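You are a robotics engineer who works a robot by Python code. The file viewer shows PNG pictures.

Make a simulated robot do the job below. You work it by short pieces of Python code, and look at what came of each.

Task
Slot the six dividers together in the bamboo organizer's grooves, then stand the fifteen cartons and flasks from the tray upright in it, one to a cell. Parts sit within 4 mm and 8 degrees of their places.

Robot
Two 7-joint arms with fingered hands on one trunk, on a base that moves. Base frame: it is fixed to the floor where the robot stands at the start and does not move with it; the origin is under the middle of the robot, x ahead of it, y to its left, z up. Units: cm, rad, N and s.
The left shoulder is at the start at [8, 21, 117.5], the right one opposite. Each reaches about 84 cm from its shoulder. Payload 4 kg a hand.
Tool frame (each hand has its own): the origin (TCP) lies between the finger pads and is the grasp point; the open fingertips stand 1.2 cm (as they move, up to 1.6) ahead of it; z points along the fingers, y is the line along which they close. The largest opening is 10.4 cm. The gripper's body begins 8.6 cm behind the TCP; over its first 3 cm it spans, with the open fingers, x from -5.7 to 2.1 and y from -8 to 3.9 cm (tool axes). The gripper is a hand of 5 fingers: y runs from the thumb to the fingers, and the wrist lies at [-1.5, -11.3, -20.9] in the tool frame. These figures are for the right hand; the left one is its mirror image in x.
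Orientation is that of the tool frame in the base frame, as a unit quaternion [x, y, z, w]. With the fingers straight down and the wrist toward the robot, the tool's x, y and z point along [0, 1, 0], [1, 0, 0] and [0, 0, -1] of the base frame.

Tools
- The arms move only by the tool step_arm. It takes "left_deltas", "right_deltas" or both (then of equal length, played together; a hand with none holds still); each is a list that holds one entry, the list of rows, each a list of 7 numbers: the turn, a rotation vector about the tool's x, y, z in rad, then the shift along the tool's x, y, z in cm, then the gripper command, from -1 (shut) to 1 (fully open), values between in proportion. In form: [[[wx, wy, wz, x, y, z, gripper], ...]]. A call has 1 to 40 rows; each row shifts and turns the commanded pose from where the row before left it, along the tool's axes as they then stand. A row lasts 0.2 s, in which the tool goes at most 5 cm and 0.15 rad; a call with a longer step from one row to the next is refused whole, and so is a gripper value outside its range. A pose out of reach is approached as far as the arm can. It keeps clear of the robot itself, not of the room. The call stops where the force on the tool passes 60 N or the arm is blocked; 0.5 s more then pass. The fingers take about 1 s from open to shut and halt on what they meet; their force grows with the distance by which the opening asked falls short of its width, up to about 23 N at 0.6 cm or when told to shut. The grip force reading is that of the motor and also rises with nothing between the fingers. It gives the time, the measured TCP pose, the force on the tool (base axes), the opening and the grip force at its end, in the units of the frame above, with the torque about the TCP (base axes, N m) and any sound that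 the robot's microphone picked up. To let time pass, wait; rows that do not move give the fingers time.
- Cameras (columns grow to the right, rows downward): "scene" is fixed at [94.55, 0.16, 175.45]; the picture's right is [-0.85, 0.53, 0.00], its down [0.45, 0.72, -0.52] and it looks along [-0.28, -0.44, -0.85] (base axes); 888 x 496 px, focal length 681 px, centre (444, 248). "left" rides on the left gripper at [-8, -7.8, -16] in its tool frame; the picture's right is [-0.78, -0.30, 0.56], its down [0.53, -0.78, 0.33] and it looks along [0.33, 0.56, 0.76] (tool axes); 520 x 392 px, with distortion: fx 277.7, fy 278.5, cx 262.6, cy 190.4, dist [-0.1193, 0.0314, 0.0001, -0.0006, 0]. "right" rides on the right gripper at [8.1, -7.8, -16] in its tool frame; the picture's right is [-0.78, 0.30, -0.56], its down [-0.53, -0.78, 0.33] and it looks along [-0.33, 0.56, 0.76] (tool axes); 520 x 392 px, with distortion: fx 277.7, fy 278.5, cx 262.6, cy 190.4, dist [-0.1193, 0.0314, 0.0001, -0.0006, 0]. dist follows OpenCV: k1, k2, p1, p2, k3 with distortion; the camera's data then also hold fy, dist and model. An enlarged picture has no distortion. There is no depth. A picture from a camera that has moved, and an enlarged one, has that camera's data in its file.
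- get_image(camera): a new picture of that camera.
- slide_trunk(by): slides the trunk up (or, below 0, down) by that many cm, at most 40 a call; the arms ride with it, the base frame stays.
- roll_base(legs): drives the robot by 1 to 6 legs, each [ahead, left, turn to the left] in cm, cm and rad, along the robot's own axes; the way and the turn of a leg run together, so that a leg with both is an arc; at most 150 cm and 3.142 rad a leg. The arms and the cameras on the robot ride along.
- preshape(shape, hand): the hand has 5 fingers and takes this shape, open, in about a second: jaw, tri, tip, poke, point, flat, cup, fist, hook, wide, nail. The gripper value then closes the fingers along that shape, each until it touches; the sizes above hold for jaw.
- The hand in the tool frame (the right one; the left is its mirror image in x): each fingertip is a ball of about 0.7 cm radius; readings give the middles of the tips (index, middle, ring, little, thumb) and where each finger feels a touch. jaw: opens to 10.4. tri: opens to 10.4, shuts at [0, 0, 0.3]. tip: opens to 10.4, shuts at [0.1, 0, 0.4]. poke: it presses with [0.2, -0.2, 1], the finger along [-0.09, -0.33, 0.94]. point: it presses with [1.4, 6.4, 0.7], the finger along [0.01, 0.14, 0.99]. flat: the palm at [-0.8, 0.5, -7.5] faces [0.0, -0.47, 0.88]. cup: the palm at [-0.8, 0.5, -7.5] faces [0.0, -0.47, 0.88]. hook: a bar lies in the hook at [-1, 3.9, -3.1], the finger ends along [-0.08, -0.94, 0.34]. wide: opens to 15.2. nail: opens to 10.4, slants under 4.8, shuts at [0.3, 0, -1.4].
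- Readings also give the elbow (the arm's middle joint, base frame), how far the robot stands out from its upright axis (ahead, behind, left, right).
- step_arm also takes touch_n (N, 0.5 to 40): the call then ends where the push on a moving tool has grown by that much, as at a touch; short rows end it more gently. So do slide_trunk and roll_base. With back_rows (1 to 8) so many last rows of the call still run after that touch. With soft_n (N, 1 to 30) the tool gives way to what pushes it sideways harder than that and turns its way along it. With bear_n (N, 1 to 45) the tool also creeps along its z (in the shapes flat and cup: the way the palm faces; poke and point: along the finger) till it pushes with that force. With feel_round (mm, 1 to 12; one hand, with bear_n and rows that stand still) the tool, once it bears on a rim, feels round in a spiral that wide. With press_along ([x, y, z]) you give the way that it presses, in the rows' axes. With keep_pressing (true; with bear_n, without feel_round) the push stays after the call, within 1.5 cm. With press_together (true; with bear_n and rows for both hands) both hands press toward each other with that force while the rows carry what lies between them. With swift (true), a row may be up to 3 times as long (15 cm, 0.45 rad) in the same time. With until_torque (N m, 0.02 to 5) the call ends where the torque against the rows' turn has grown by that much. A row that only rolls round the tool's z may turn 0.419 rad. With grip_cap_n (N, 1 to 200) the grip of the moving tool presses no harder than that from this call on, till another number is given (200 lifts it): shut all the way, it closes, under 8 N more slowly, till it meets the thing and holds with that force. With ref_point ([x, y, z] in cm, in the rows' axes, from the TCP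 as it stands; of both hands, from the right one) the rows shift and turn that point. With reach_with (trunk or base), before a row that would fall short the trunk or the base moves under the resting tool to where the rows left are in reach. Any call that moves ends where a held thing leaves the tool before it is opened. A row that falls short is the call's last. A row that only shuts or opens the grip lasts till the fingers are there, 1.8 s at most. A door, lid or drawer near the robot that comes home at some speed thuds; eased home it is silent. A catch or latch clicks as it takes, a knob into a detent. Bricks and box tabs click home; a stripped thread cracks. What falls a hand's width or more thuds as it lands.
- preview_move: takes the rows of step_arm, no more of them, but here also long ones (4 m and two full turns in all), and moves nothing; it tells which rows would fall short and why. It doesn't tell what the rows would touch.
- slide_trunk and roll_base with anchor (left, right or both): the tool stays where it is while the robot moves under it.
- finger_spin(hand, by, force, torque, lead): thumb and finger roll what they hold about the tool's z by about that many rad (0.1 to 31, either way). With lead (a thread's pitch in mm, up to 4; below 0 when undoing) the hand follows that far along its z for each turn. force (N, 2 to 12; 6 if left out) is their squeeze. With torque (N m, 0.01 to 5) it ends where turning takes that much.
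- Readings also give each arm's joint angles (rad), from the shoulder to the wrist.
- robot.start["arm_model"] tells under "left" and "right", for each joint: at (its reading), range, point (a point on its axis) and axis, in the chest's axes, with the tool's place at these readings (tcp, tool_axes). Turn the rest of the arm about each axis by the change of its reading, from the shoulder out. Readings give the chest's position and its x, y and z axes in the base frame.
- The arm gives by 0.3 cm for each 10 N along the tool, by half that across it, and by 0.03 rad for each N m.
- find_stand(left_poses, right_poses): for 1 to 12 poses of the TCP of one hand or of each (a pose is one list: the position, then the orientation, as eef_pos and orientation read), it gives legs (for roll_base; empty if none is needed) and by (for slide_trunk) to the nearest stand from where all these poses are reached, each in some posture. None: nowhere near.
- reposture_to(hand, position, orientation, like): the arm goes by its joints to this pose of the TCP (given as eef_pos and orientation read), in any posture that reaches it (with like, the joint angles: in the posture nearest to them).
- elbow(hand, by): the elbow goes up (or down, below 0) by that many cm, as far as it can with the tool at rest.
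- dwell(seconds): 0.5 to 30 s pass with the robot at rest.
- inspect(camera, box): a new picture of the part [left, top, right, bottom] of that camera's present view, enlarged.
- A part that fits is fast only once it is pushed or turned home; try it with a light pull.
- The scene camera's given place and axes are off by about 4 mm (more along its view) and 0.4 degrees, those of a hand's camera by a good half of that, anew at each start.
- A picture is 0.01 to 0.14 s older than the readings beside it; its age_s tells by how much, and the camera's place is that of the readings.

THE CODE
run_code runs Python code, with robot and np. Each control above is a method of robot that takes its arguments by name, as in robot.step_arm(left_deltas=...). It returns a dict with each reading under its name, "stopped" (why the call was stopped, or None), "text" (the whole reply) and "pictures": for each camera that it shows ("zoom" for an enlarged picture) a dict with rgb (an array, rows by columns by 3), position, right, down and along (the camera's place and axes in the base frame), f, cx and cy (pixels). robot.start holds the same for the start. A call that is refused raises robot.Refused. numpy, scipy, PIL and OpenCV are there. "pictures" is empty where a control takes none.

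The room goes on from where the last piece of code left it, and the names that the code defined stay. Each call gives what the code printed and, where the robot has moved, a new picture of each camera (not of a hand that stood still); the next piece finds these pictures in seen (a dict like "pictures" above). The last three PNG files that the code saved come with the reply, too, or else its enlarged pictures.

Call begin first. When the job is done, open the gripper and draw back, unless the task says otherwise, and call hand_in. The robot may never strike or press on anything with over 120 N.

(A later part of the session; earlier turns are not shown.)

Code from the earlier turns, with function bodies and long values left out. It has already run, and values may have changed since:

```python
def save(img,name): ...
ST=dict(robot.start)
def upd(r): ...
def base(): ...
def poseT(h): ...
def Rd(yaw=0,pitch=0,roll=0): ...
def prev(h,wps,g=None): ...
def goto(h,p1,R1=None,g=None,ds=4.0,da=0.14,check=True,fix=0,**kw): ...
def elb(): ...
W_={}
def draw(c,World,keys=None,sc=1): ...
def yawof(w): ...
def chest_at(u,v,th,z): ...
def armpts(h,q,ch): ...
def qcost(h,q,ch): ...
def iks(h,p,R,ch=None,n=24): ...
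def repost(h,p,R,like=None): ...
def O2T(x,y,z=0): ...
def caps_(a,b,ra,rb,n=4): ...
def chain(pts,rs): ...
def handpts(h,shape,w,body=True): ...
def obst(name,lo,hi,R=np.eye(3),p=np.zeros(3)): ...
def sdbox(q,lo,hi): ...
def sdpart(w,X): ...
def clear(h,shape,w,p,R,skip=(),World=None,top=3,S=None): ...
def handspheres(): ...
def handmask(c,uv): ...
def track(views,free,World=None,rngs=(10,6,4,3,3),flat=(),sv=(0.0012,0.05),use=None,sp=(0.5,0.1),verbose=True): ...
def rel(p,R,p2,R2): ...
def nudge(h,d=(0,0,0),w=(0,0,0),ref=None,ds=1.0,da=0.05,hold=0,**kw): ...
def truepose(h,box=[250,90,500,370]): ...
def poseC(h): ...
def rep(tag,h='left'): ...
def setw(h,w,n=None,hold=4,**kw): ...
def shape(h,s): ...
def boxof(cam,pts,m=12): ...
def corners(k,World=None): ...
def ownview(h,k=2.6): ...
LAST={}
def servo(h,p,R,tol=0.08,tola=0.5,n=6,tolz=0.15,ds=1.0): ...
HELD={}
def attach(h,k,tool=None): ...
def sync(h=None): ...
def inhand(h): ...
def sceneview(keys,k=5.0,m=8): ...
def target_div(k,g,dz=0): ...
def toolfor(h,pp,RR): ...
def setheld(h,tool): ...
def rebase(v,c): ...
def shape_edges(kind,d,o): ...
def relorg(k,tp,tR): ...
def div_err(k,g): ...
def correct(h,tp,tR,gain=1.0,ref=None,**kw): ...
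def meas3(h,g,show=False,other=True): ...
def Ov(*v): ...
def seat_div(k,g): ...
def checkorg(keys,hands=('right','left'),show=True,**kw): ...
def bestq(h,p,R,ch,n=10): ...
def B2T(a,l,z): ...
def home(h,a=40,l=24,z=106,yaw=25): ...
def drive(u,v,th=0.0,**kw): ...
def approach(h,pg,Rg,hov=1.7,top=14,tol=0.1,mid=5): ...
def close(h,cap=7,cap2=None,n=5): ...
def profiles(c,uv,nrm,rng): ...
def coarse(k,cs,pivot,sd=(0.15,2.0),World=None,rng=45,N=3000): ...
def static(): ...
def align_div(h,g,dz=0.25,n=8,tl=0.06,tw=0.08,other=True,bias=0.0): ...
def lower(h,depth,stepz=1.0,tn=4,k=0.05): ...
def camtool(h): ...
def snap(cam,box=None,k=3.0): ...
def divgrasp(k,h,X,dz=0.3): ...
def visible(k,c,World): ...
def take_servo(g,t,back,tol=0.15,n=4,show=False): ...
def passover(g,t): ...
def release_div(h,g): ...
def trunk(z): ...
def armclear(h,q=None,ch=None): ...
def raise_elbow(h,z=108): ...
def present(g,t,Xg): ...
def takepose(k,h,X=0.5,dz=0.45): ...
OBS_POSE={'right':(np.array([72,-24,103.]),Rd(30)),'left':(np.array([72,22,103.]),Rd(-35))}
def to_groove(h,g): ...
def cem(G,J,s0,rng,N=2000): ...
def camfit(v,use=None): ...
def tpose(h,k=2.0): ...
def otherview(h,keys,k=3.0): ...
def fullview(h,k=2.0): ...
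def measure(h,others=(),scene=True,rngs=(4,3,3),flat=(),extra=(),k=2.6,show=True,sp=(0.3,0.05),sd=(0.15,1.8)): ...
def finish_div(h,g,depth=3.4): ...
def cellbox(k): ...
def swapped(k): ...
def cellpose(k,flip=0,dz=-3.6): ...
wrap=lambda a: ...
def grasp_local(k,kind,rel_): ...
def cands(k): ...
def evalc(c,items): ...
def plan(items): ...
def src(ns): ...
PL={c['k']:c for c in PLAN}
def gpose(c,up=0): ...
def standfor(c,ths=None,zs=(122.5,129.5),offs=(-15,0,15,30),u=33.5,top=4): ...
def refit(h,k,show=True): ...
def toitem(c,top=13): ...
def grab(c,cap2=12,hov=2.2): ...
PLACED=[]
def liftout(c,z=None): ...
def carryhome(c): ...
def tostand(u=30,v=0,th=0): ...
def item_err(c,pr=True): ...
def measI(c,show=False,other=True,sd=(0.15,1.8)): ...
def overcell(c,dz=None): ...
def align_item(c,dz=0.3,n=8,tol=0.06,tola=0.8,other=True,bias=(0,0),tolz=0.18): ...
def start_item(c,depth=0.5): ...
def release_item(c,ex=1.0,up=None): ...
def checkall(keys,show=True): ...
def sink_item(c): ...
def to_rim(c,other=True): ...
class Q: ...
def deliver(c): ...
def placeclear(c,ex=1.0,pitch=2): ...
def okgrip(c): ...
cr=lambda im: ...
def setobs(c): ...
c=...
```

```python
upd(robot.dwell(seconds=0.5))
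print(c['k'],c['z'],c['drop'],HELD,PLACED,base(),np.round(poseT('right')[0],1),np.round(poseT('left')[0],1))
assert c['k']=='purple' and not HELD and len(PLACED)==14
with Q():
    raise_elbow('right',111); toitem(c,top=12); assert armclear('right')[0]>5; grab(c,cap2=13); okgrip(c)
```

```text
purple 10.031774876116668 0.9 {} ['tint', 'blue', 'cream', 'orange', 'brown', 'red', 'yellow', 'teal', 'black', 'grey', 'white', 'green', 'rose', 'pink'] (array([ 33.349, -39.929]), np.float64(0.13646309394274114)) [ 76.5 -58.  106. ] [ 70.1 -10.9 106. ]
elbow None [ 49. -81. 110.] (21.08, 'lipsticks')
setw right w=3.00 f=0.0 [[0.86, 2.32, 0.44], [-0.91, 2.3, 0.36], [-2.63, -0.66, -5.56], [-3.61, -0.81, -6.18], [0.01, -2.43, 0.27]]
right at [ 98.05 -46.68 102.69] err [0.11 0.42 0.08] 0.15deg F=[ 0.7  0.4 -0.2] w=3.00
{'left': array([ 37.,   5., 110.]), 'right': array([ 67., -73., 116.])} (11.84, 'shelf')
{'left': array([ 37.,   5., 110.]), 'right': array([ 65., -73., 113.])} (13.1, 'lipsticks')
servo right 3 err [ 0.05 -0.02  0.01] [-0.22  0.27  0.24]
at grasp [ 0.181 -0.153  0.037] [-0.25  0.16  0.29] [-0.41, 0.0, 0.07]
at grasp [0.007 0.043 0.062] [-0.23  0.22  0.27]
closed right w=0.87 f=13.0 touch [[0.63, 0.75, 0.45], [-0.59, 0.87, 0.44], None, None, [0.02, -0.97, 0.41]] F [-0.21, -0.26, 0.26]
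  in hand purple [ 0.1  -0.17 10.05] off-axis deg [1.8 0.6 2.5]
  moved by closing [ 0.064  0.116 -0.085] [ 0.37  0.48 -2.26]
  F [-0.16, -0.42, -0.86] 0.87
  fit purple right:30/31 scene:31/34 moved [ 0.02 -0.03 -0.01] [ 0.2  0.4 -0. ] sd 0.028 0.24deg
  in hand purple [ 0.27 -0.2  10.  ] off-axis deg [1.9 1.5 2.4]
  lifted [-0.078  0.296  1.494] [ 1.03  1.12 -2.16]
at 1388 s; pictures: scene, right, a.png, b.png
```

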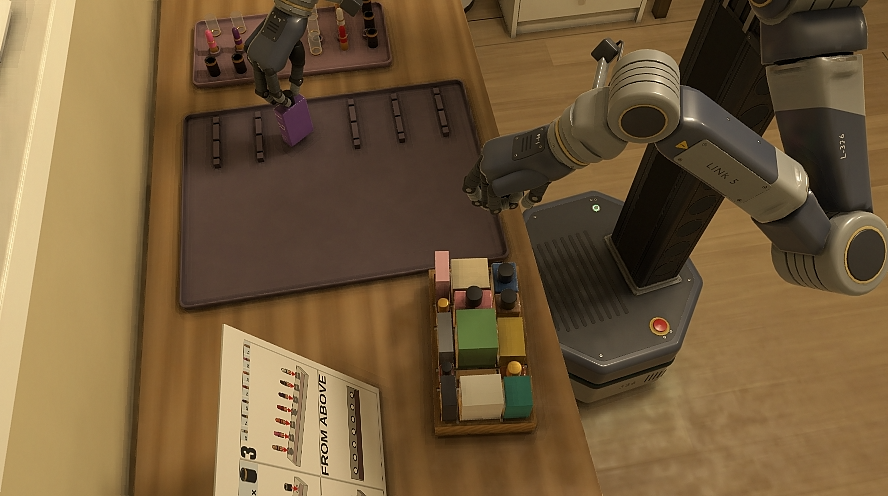

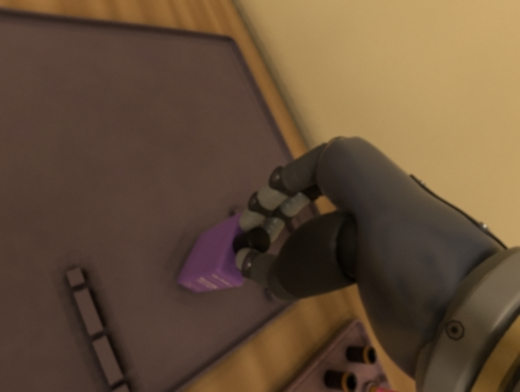

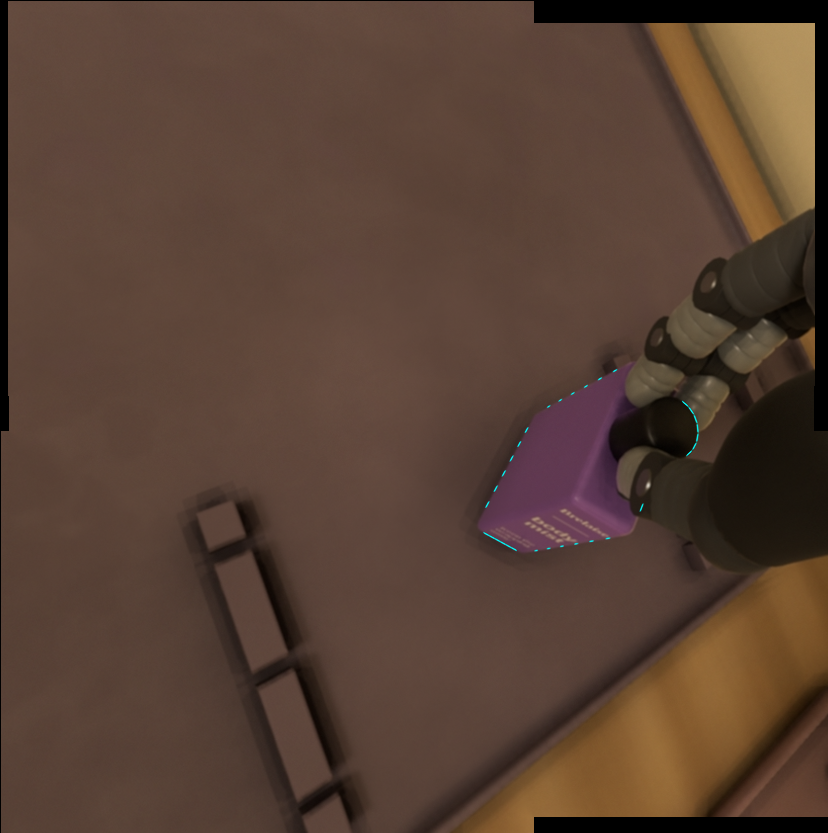

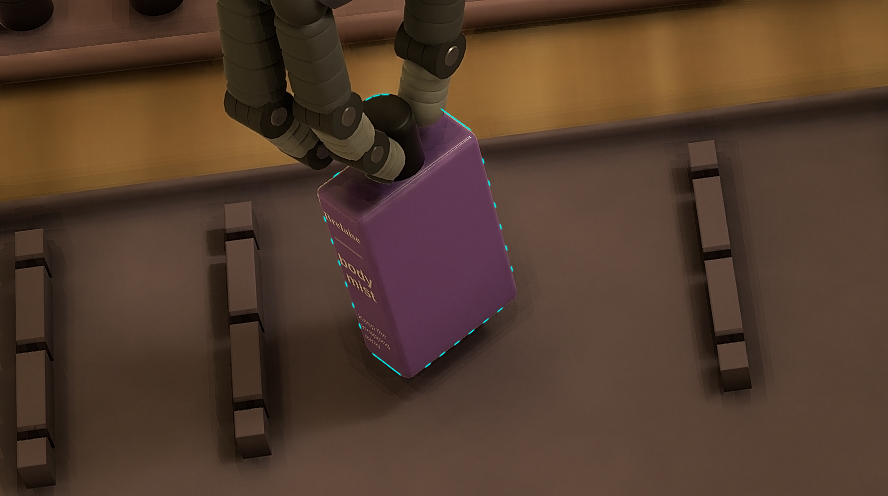

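```python
with Q():
    nudge('right',(0,0,3),ds=1.0); nudge('right',(-6,0,5),ds=1.2); liftout(c,94.5); carryhome(c); tostand(30,2)
    setobs(c); goto('left',*OBS_POSE['left'],ds=3,da=0.1); sync()
    vs=[sceneview(['org']+PLACED)]+[otherview(h,['org']+PLACED) for h in ('left','right')]
    cs=track(vs,['org']+PLACED,flat=['org']+PLACED,rngs=(4,3,3),sp=(0.15,0.02),verbose=False)
    for k in PLACED: print('  SEAT',k,*[np.round(x,2) for x in relorg(k,*cellpose(k,PL[k]['flip']))])
    overcell(c)
```

```text
right at [ 76.17 -58.12 106.  ] err [-0.07  0.14 -0.  ] 0.37deg F=[-0.2  0.2 -1.2] w=0.85
drive None [ 33.1 -39.7] 0.4
drive None [30.7  2.9] -0.2
left at [ 72.06  28.95 102.93] err [ 0.06  0.17 -0.07] 0.32deg F=[-0.5 -0.   0.4] w=3.19
  SEAT tint [ 0.03 -0.09  0.09] [ 0.37 -0.26 -0.23]
  SEAT blue [-0.1   0.04  0.05] [ 0.4  -0.03 -0.54]
  SEAT cream [ 0.1  -0.04  0.06] [ 0.22  0.   -0.31]
  SEAT orange [0.01 0.13 0.08] [0.23 0.09 0.43]
  SEAT brown [-0.03  0.03 -0.02] [ 0.32  0.44 -1.26]
  SEAT red [-0.02  0.17  0.05] [0.52 0.23 0.07]
  SEAT yellow [0.03 0.07 0.04] [ 0.23 -0.31 -1.47]
  SEAT teal [0.09 0.11 0.03] [ 0.31 -0.17 -0.2 ]
  SEAT black [0.06 0.12 0.08] [ 0.29 -0.5   1.55]
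  SEAT grey [-0.01  0.06  0.09] [0.32 0.19 0.41]
  SEAT white [-0.08  0.11  0.06] [ 0.25 -0.32  0.9 ]
  SEAT green [-0.09  0.    0.04] [ 0.22 -0.11  0.02]
  SEAT rose [-0.05  0.11  0.07] [ 0.08  0.12 -0.6 ]
  SEAT pink [-0.07  0.1   0.06] [ 0.38  0.22 -0.79]
left at [ 71.88  28.81 102.9 ] err [-0.12  0.03 -0.1 ] 0.38deg F=[ 0.4 -0.1  0.3] w=3.19
right at [ 76.15   3.73 105.36] err [ 0.05 -0.05  0.09] 0.34deg F=[ 0.6 -1.5 -0.8] w=0.93
right at [ 76.06   3.68 103.21] err [-0.04 -0.1  -0.06] 0.44deg F=[ 0.3 -0.4 -0.6] w=0.93
{'left': array([ 39.,  46., 109.]), 'right': array([ 61., -24., 111.])} (19.97, 'blue') [0.136, 0.93, -1.253, 1.796, 0.244, -1.859, 1.267]
  fit purple right:27/28 scene:25/32 left:19/23 moved [-0.01  0.    0.  ] [-0.   0.1 -0.1] sd 0.013 0.18deg
  fit org right:13/21 scene:50/55 left:69/78 moved [0. 0. 0.] [0. 0. 0.] sd 0.004 0.02deg
  in hand purple [ 0.2  -0.29 10.09] off-axis deg [2.8 2.2 2.2]
  ERR purple [ 0.   -0.15  8.77] deg [ 0.7  0.7 -0.2] margins [ 0.1   0.1  -0.03  0.28]
at 1404 s; pictures: scene, right, left, a.png, b.png, c.png
```

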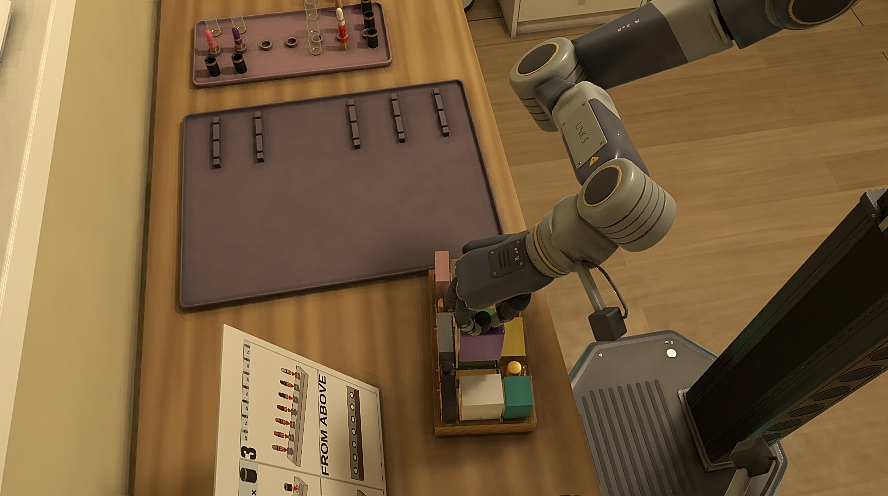

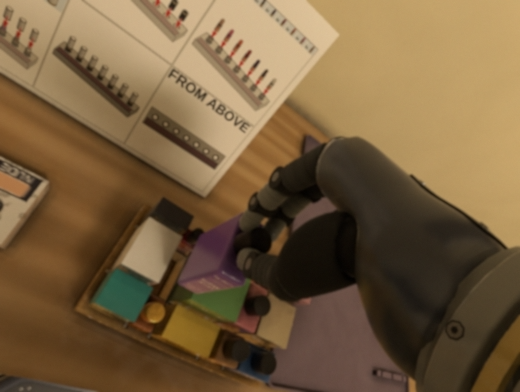

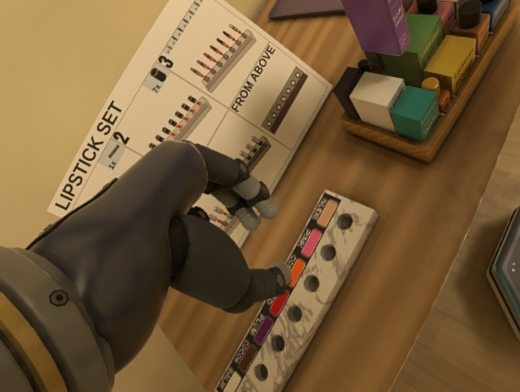

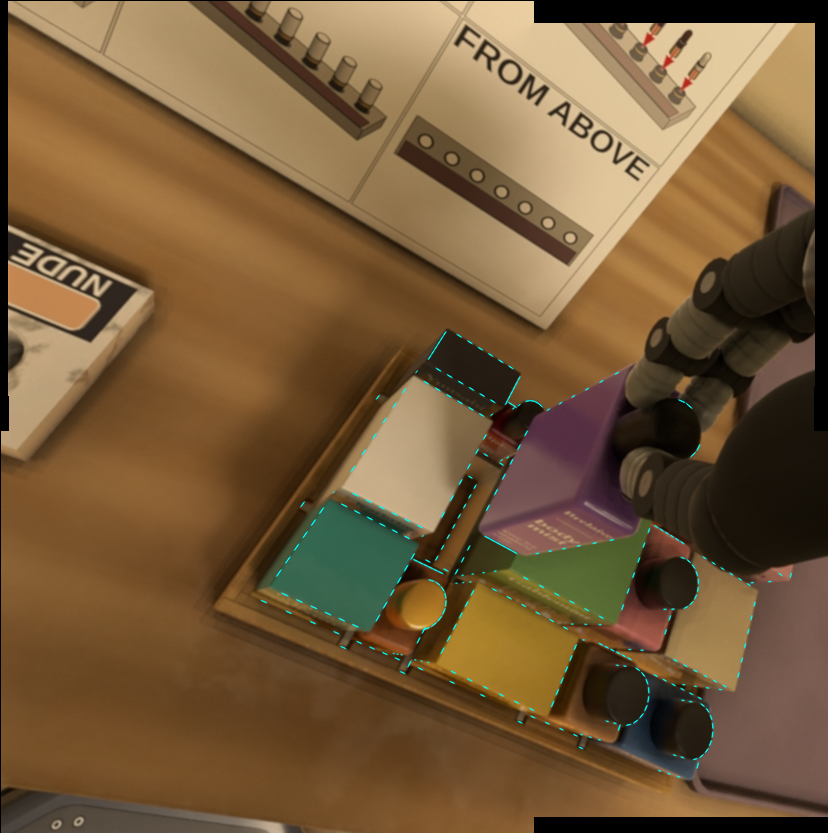

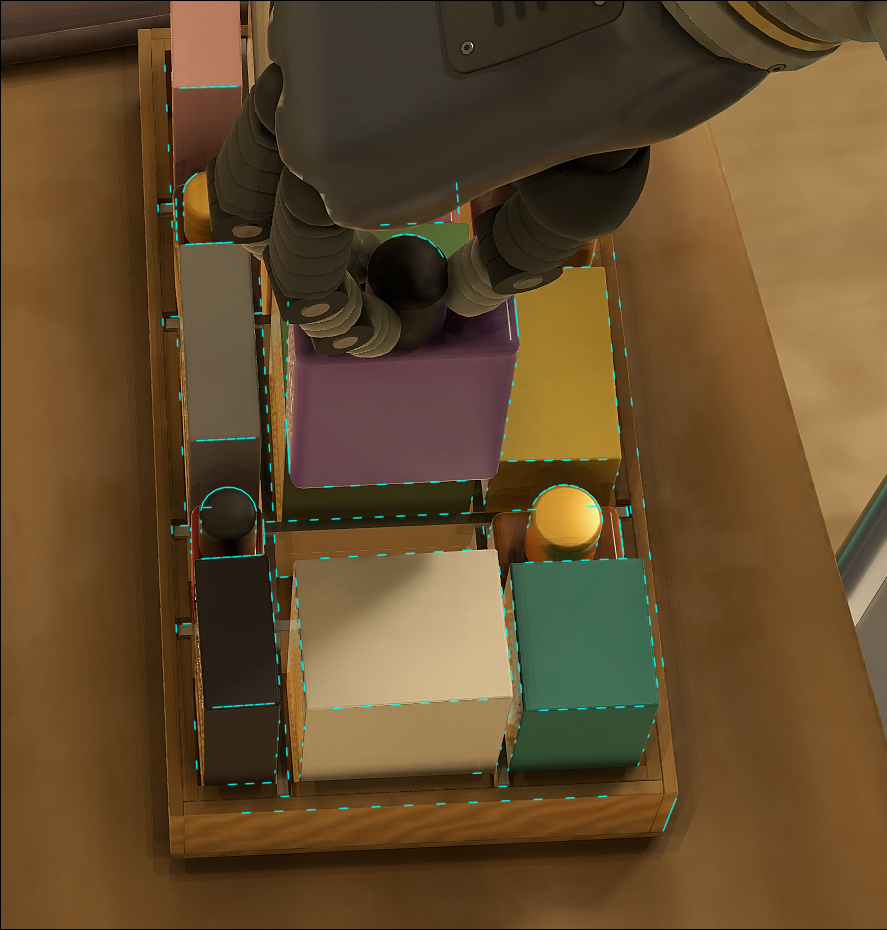

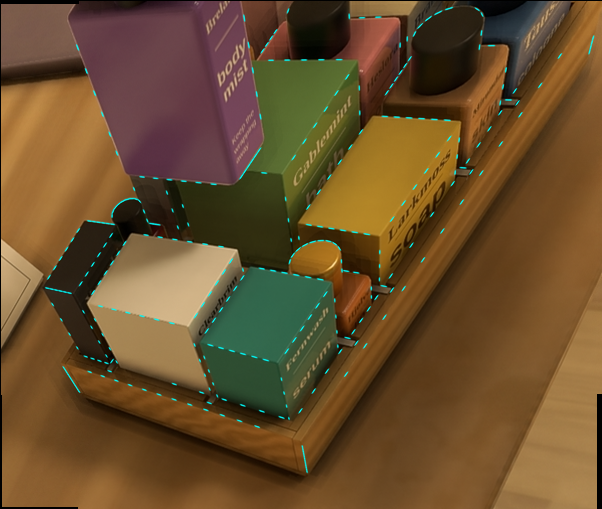

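```python
with Q():
    ok=to_rim(c); print('aligned',ok)
    if ok: start_item(c)
    print(clear('right','tri',1.6,*LAST['right']['tool'],skip=['purple']))
```

```text
in hand purple [ 0.2  -0.31 10.1 ] off-axis deg [2.9 2.3 1.9]
  ERR purple [-0.07  0.11  7.96] deg [0.2 0.4 0.6] margins [0.02 0.17 0.22 0.  ]
  in hand purple [ 0.36 -0.29 10.09] off-axis deg [ 2.5  2.9 -0.8]
  ERR purple [-0.    0.25  5.68] deg [0.9 0.1 3.3] margins [ 0.04  0.05  0.24 -0.26]
  in hand purple [ 0.35 -0.27 10.09] off-axis deg [ 2.5  2.8 -0.6]
  ERR purple [0.03 0.05 5.7 ] deg [-0.2 -0.1  0.8] margins [0.12 0.06 0.15 0.05]
  in hand purple [ 0.37 -0.26 10.07] off-axis deg [ 2.3  2.8 -0.4]
  ERR purple [0.09 0.03 3.48] deg [-0.2 -0.3  0.7] margins [0.18 0.01 0.14 0.08]
  in hand purple [ 0.33 -0.16 10.04] off-axis deg [1.5 2.3 1.7]
  ERR purple [ 0.01 -0.04  1.33] deg [-0.7 -1.2 -1.5] margins [0.09 0.07 0.03 0.11]
  in hand purple [ 0.34 -0.17 10.03] off-axis deg [1.5 2.2 1.8]
  ERR purple [ 0.06 -0.14  0.45] deg [-0.6 -1.1 -1.5] margins [ 0.14  0.02 -0.07  0.21]
  in hand purple [ 0.33 -0.16 10.05] off-axis deg [1.5 2.2 1.5]
  ERR purple [ 0.16 -0.02  0.34] deg [-0.1 -0.6 -0.2] margins [ 0.26 -0.05  0.1   0.15]
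  in hand purple [ 0.35 -0.17 10.03] off-axis deg [1.5 2.3 1.7]
  ERR purple [-0.11  0.06  0.39] deg [-0.1 -0.  -0.4] margins [-0.01  0.21  0.18  0.06]
  in hand purple [ 0.36 -0.17 10.04] off-axis deg [1.6 2.4 1.7]
  ERR purple [-0.    0.14  0.31] deg [ 0.3 -0.  -0. ] margins [ 0.1   0.11  0.28 -0.  ]
  in hand purple [ 0.28 -0.14 10.04] off-axis deg [1.3 2.  0.5]
  ERR purple [ 0.06 -0.08  0.24] deg [ 0.  -0.2  1.3] margins [ 0.15  0.02 -0.    0.16]
  in hand purple [ 0.29 -0.11 10.05] off-axis deg [ 1.2  2.3 -0.6]
  ERR purple [ 0.06 -0.13  0.19] deg [-0.4 -0.2  1.4] margins [ 0.14  0.02 -0.06  0.21]
  in hand purple [ 0.35 -0.12 10.06] off-axis deg [ 1.1  2.6 -0.6]
  ERR purple [0.01 0.05 0.3 ] deg [ 0.3 -0.2  0.6] margins [0.11 0.08 0.17 0.06]
aligned True
  F [-0.08 -0.15 -1.03]
  fit purple right:15/15 scene:16/17 left:13/14 moved [ 0.02 -0.06  0.03] [-0.5 -0.2 -0.5] sd 0.027 0.37deg
  fit org right:31/32 scene:48/52 left:69/75 moved [-0.  0.  0.] [ 0.  0. -0.] sd 0.003 0.02deg
  in hand purple [ 0.31 -0.21 10.04] off-axis deg [ 1.7  2.3 -0. ]
  ERR purple [-0.05  0.08 -0.48] deg [0.1 0.4 0. ] margins [0.06 0.15 0.22 0.06]
[(2.29, 'green'), (2.55, 'white'), (2.69, 'black')]
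at 1418 s; pictures: scene, right, a.png, b.png, c.png
```

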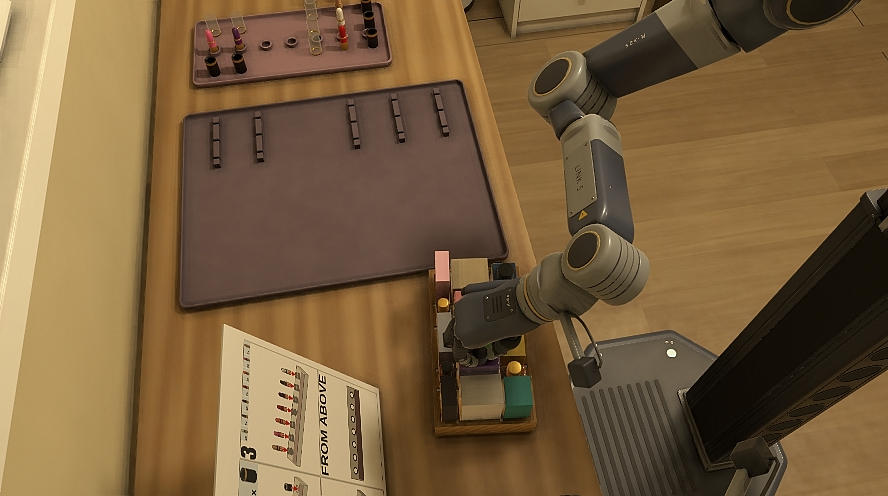

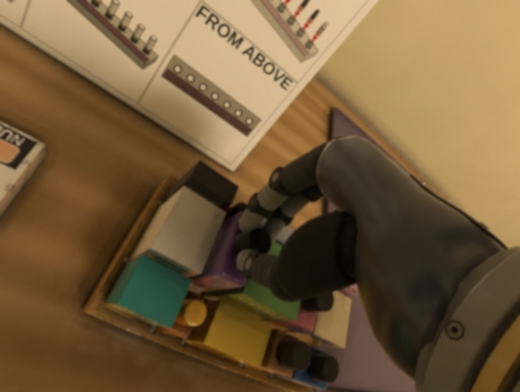

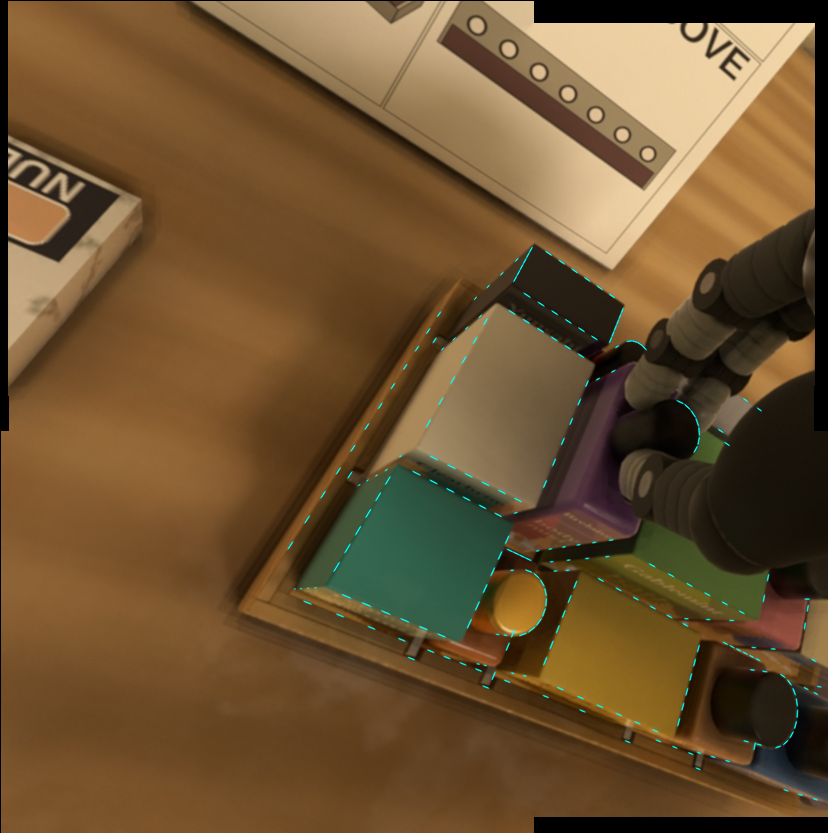

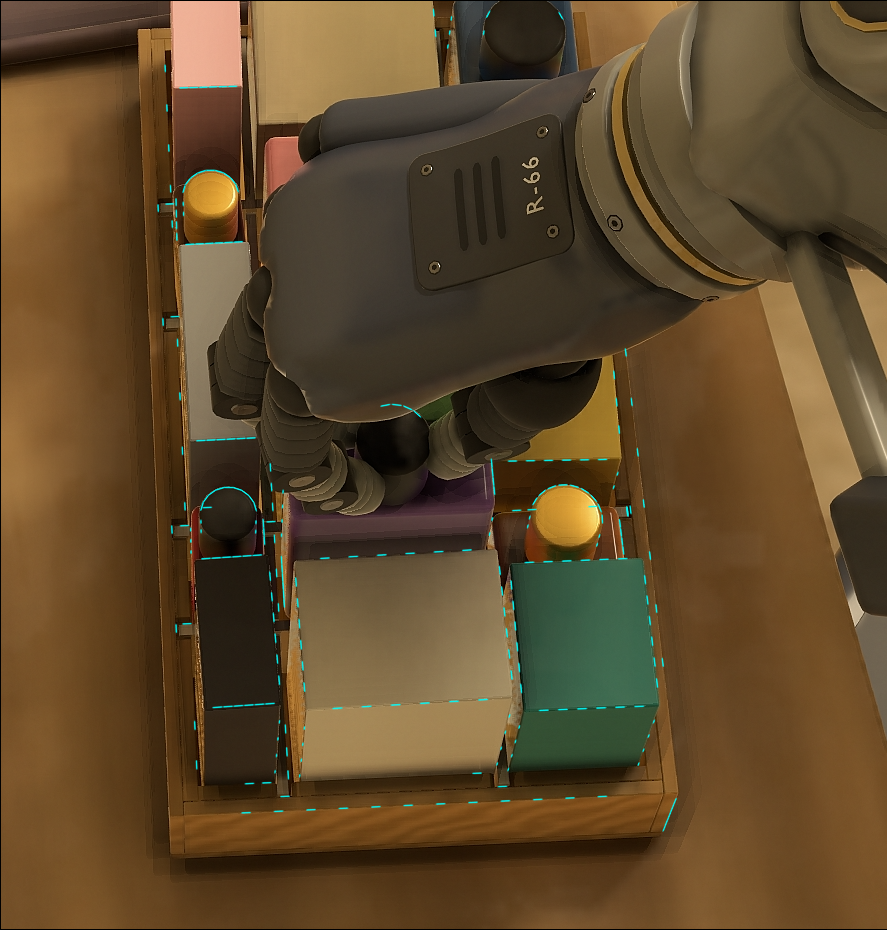

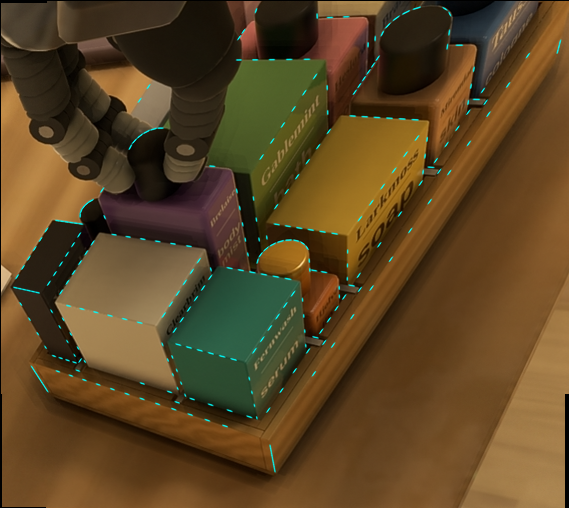

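```python
with Q():
    sink_item(c)
p,R=LAST['right']['tool']; tips=np.array(ST['right_fingertips']); print(tips)
for dz in (0,0.3,0.6,0.8):
    X=tips[[0,1,4]]@R.T+p-[0,0,dz]
    print(dz,{k:np.round(sdpart(W_[k],X)-0.72,2).tolist() for k in ('green','white')},clear('right','tri',1.5,p-[0,0,dz],R,skip=['purple']),clear('right','tri',2.6,p-[0,0,dz],R,skip=['purple'],top=2))
```

```text
lower 0.65 [-0.1  0.2 -0.8] [ 0.7 -0.1 -0.4]
   lower 1.3 [-0.2 -0.2 -0.4] [-0.1  0.2 -0.6]
  in hand purple [ 0.17 -0.2  10.06] off-axis deg [1.8 1.4 0.4]
  ERR purple [ 0.01  0.1  -1.7 ] deg [-0.9  0.4 -0.5] margins [ 0.12  0.08  0.25 -0.01]
   lower 0.65 [ 0.3 -0.  -0.6] [ 1.1 -0.9 -0.8]
   lower 1.0 [-0.   0.1 -0.9] [ 0.4 -0.  -0.9]
  fit purple right:11/11 scene:6/6 left:11/12 moved [0.04 0.   0.02] [-0.  -0.3 -0.5] sd 0.067 0.82deg
  fit org right:31/32 scene:48/52 left:69/76 moved [-0.  0.  0.] [ 0.  0. -0.] sd 0.003 0.02deg
  in hand purple [ 0.25 -0.19 10.04] off-axis deg [1.7 1.7 0.7]
  ERR purple [ 0.05  0.05 -2.73] deg [-0.7  0.3 -0.8] margins [0.16 0.03 0.19 0.02]
[[ 0.96  1.15  0.39]
 [-0.97  1.27  0.51]
 [-2.57 -0.35 -6.55]
 [-3.61 -0.53 -7.02]
 [ 0.   -1.47  0.31]]
0 {'green': [2.26, 0.39, 1.35], 'white': [0.39, 1.98, 1.1]} [(0.44, 'white'), (0.51, 'green'), (1.18, 'black')] [(0.46, 'white'), (0.51, 'green')]
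0.3 {'green': [2.23, 0.3, 1.28], 'white': [0.16, 1.9, 0.96]} [(0.23, 'white'), (0.4, 'green'), (1.04, 'black')] [(0.24, 'white'), (0.4, 'green')]
0.6 {'green': [2.22, 0.28, 1.27], 'white': [-0.02, 1.85, 0.86]} [(0.06, 'white'), (0.36, 'green'), (0.86, 'black')] [(0.07, 'white'), (0.36, 'green')]
0.8 {'green': [2.22, 0.28, 1.26], 'white': [-0.09, 1.83, 0.82]} [(0.0, 'white'), (0.35, 'green'), (0.75, 'black')] [(0.01, 'white'), (0.36, 'green')]
at 1436 s; pictures: scene, right, a.png, b.png, c.png
```

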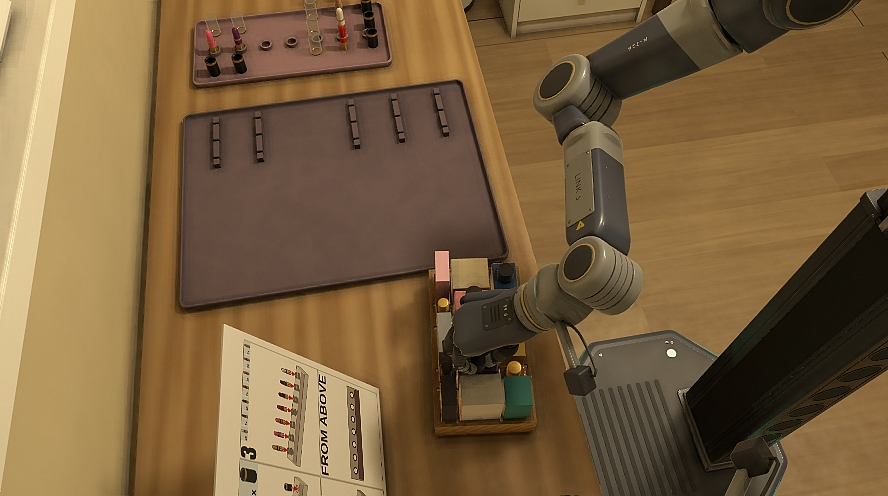

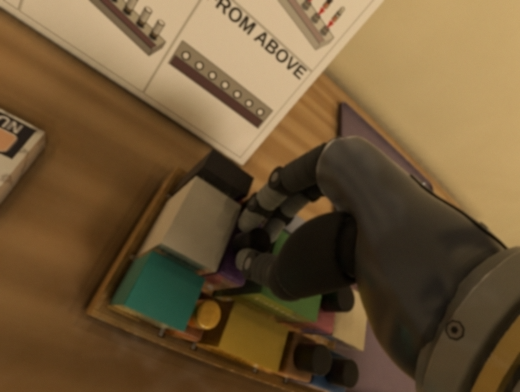

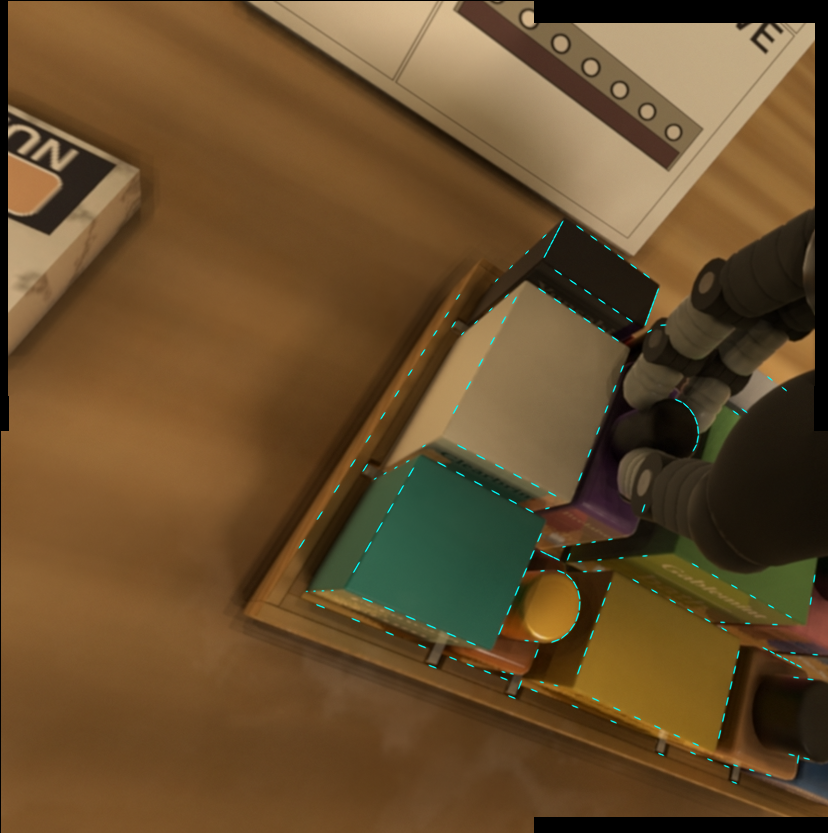

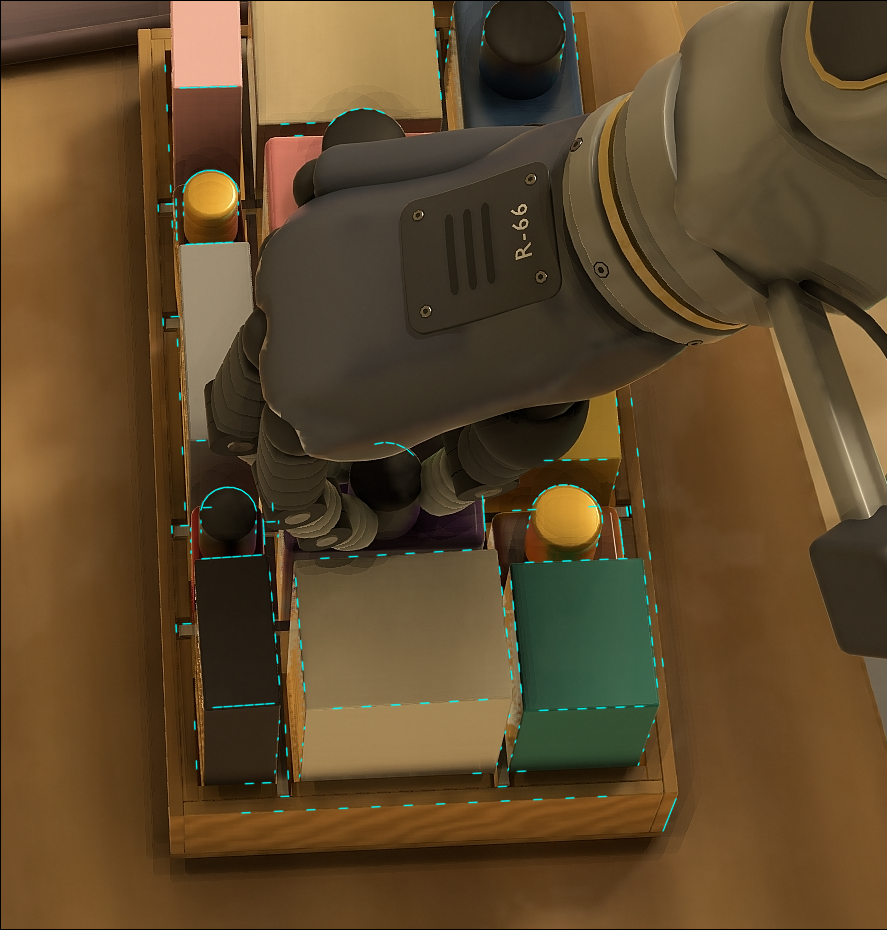

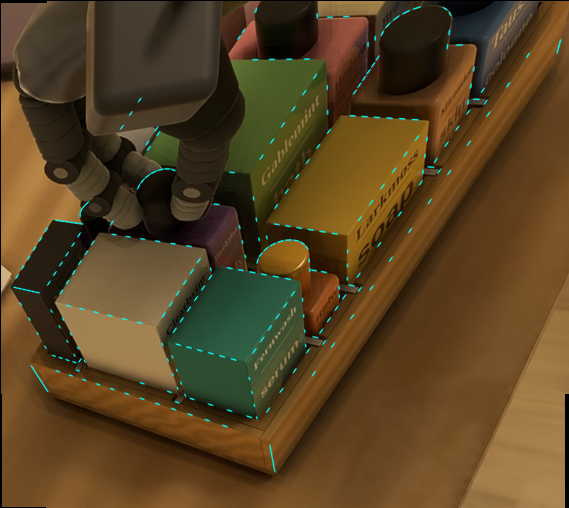

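```python
with Q():
    r=nudge('right',Ov(0,-0.12,-0.25),ds=0.12,hold=3,touch_n=2.5); print(' F ',ST.get('right_mean force'))
    if not r['stopped']:
        r=nudge('right',Ov(0,0,-0.33),ds=0.11,hold=3,touch_n=2.5); print(' F ',ST.get('right_mean force'))
    measI(c,sd=(0.1,1.0))
    release_item(c,ex=0.8)
```

```text
F  [-0.2, -0.05, -1.18]
 F  [0.39, 0.16, -0.83]
  in hand purple [ 0.28 -0.19 10.04] off-axis deg [1.7 1.9 1. ]
  ERR purple [-0.07 -0.11 -3.24] deg [-0.5  0.3 -1. ] margins [0.04 0.14 0.02 0.17]
setw right w=2.46 f=0.1 [[0.9, 2.02, 0.43], [-0.87, 2.01, 0.39], [-2.45, -0.72, -5.58], [-3.63, -0.83, -6.15], [0.03, -2.11, 0.32]]
  fit purple scene:23/27 right:22/26 left:21/24 moved [0.   0.11 0.05] [ 1.1  0.3 -0.2] sd 0.032 0.29deg
  SEAT purple [-0.01  0.11  0.05] [ 1.1  0.4 -0.3]
at 1445 s; pictures: scene, right, a.png, b.png, c.png
```

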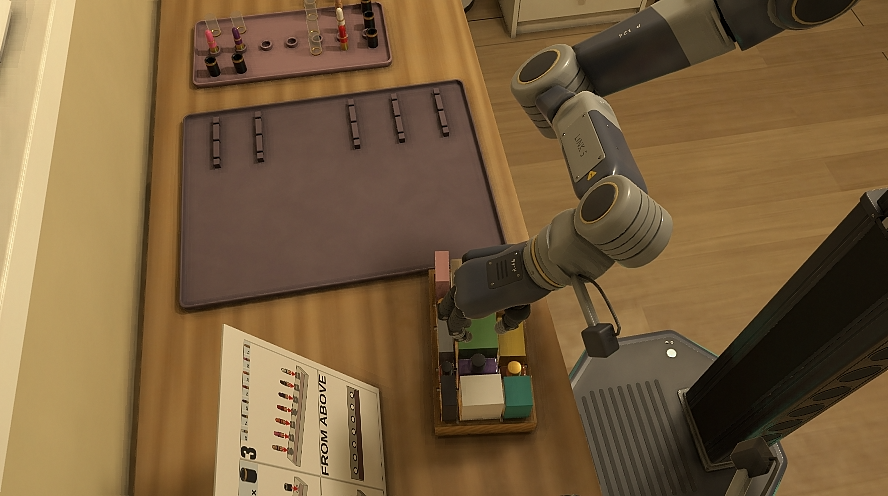

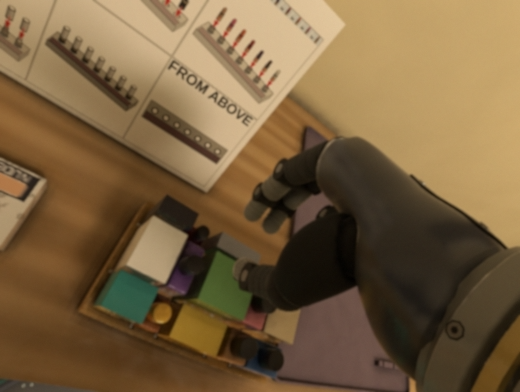

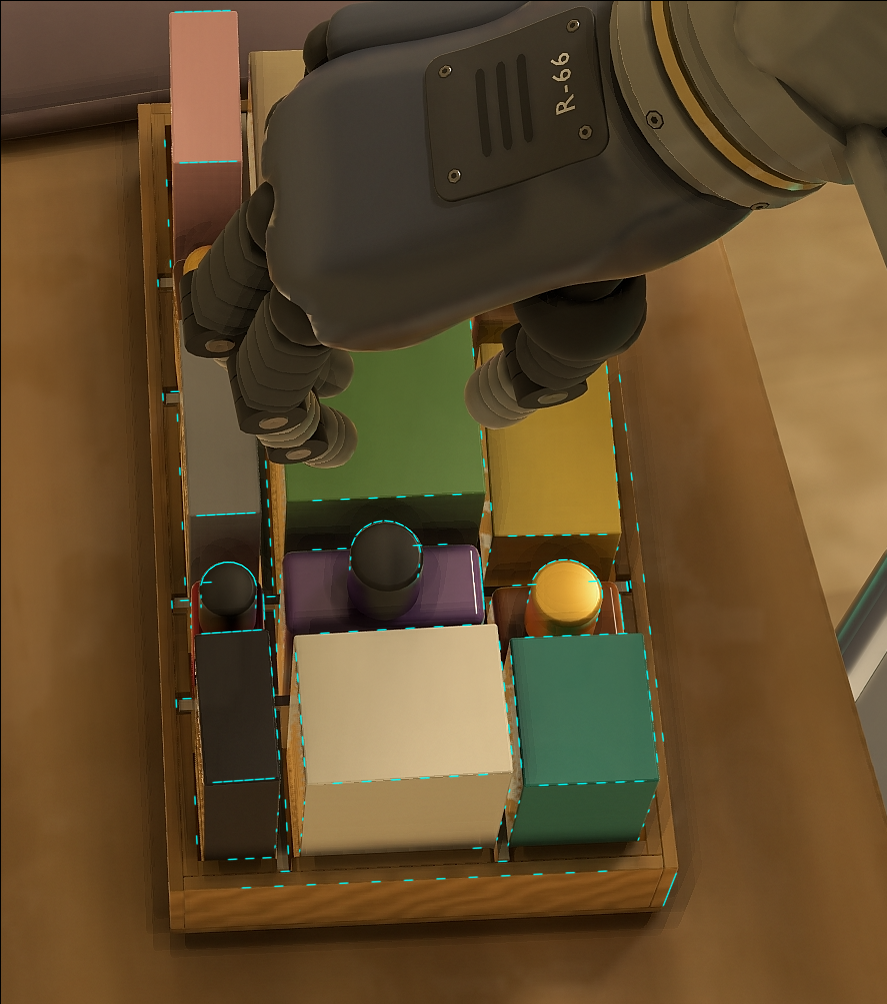

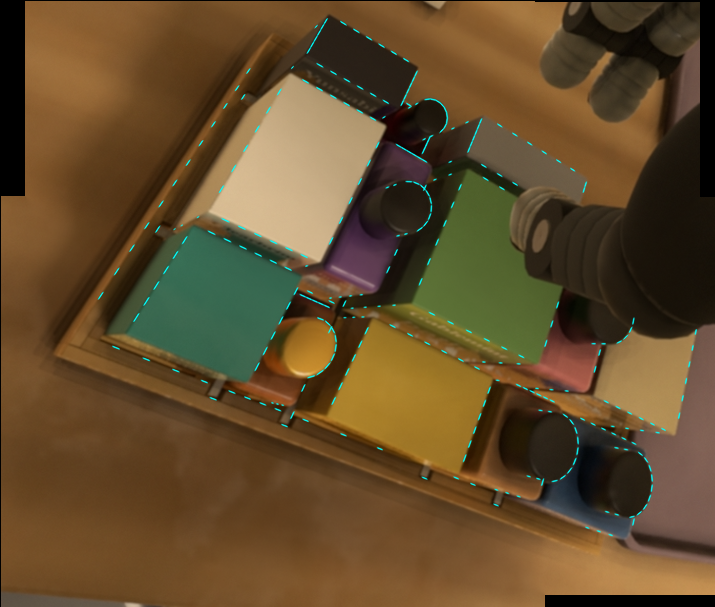

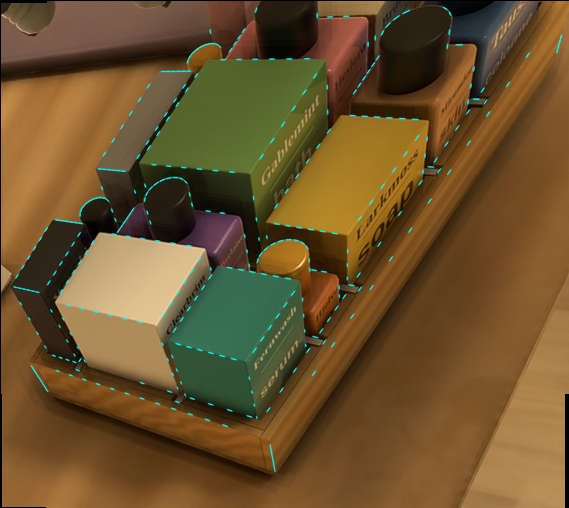

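```python
with Q():
    goto('right',np.array([70.,-25,105]),Rd(28),ds=3,da=0.1); goto('left',np.array([70.,22,105]),Rd(-32),ds=3,da=0.1)
    upd(robot.dwell(seconds=2))
vs=[sceneview(['org']+PLACED)]+[otherview(h,['org']+PLACED,k=4.0) for h in ('left','right')]
cs=track(vs,['org']+PLACED,flat=['org'],rngs=(4,3,3),sp=(0.2,0.03),verbose=False)
for k in PLACED:
    e,a=relorg(k,*cellpose(k,PL[k]['flip'],-3.55)); print('%-7s off mm'%k,np.round(e*10,1),'deg',np.round(a,1))
print('org',np.round(W_['org']['p'],2),round(yawof(W_['org']),2))
for q,f in zip(cs,'abc'): save(q['rgb'] if f!='a' else draw(q,W_,keys=[k for k in W_ if W_[k]['kind']=='div']),f+'.png')
```

```text
right at [ 69.93 -25.   104.92] err [-0.07 -0.   -0.08] 0.37deg F=[ 0.6  0.7 -0.3] w=2.46
left at [ 69.9   21.88 105.17] err [-0.1  -0.12  0.17] 0.26deg F=[-0.5  0.5  0.1] w=3.19
tint    off mm [ 0.3 -1.2  0.3] deg [ 0.2 -0.3  0.2]
blue    off mm [-1.   0.7  0.1] deg [ 0.6  0.  -0.6]
cream   off mm [ 0.8 -0.4  0.1] deg [ 0.3  0.1 -0.3]
orange  off mm [0.5 1.7 0.3] deg [ 0.6 -0.2  0.7]
brown   off mm [-0.9 -0.2 -0.7] deg [-0.1  0.8 -0.9]
red     off mm [-0.1  1.3  0.1] deg [ 0.4  0.1 -0. ]
yellow  off mm [ 0.3  0.5 -0.2] deg [ 0.2 -0.4 -1.4]
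teal    off mm [ 0.8  1.2 -0. ] deg [ 0.3 -0.2 -0.3]
black   off mm [-0.4  1.4  0.2] deg [0.4 0.1 1.5]
grey    off mm [0.1 0.4 0.2] deg [0.2 0.1 0.4]
white   off mm [-1.1  1.   0. ] deg [ 0.2 -0.2  0.8]
green   off mm [-0.7  0.2 -0.1] deg [ 0.3 -0.2  0. ]
rose    off mm [-0.4  1.6  0.1] deg [ 0.4  0.1 -0.9]
pink    off mm [-0.1  0.6  0. ] deg [ 0.2 -0.1 -0.9]
purple  off mm [-0.1  1.3  0.2] deg [ 1.1  0.3 -0.1]
org [74.68 -1.62 80.31] -7.54
at 1451 s; pictures: scene, right, left, a.png, b.png, c.png
```

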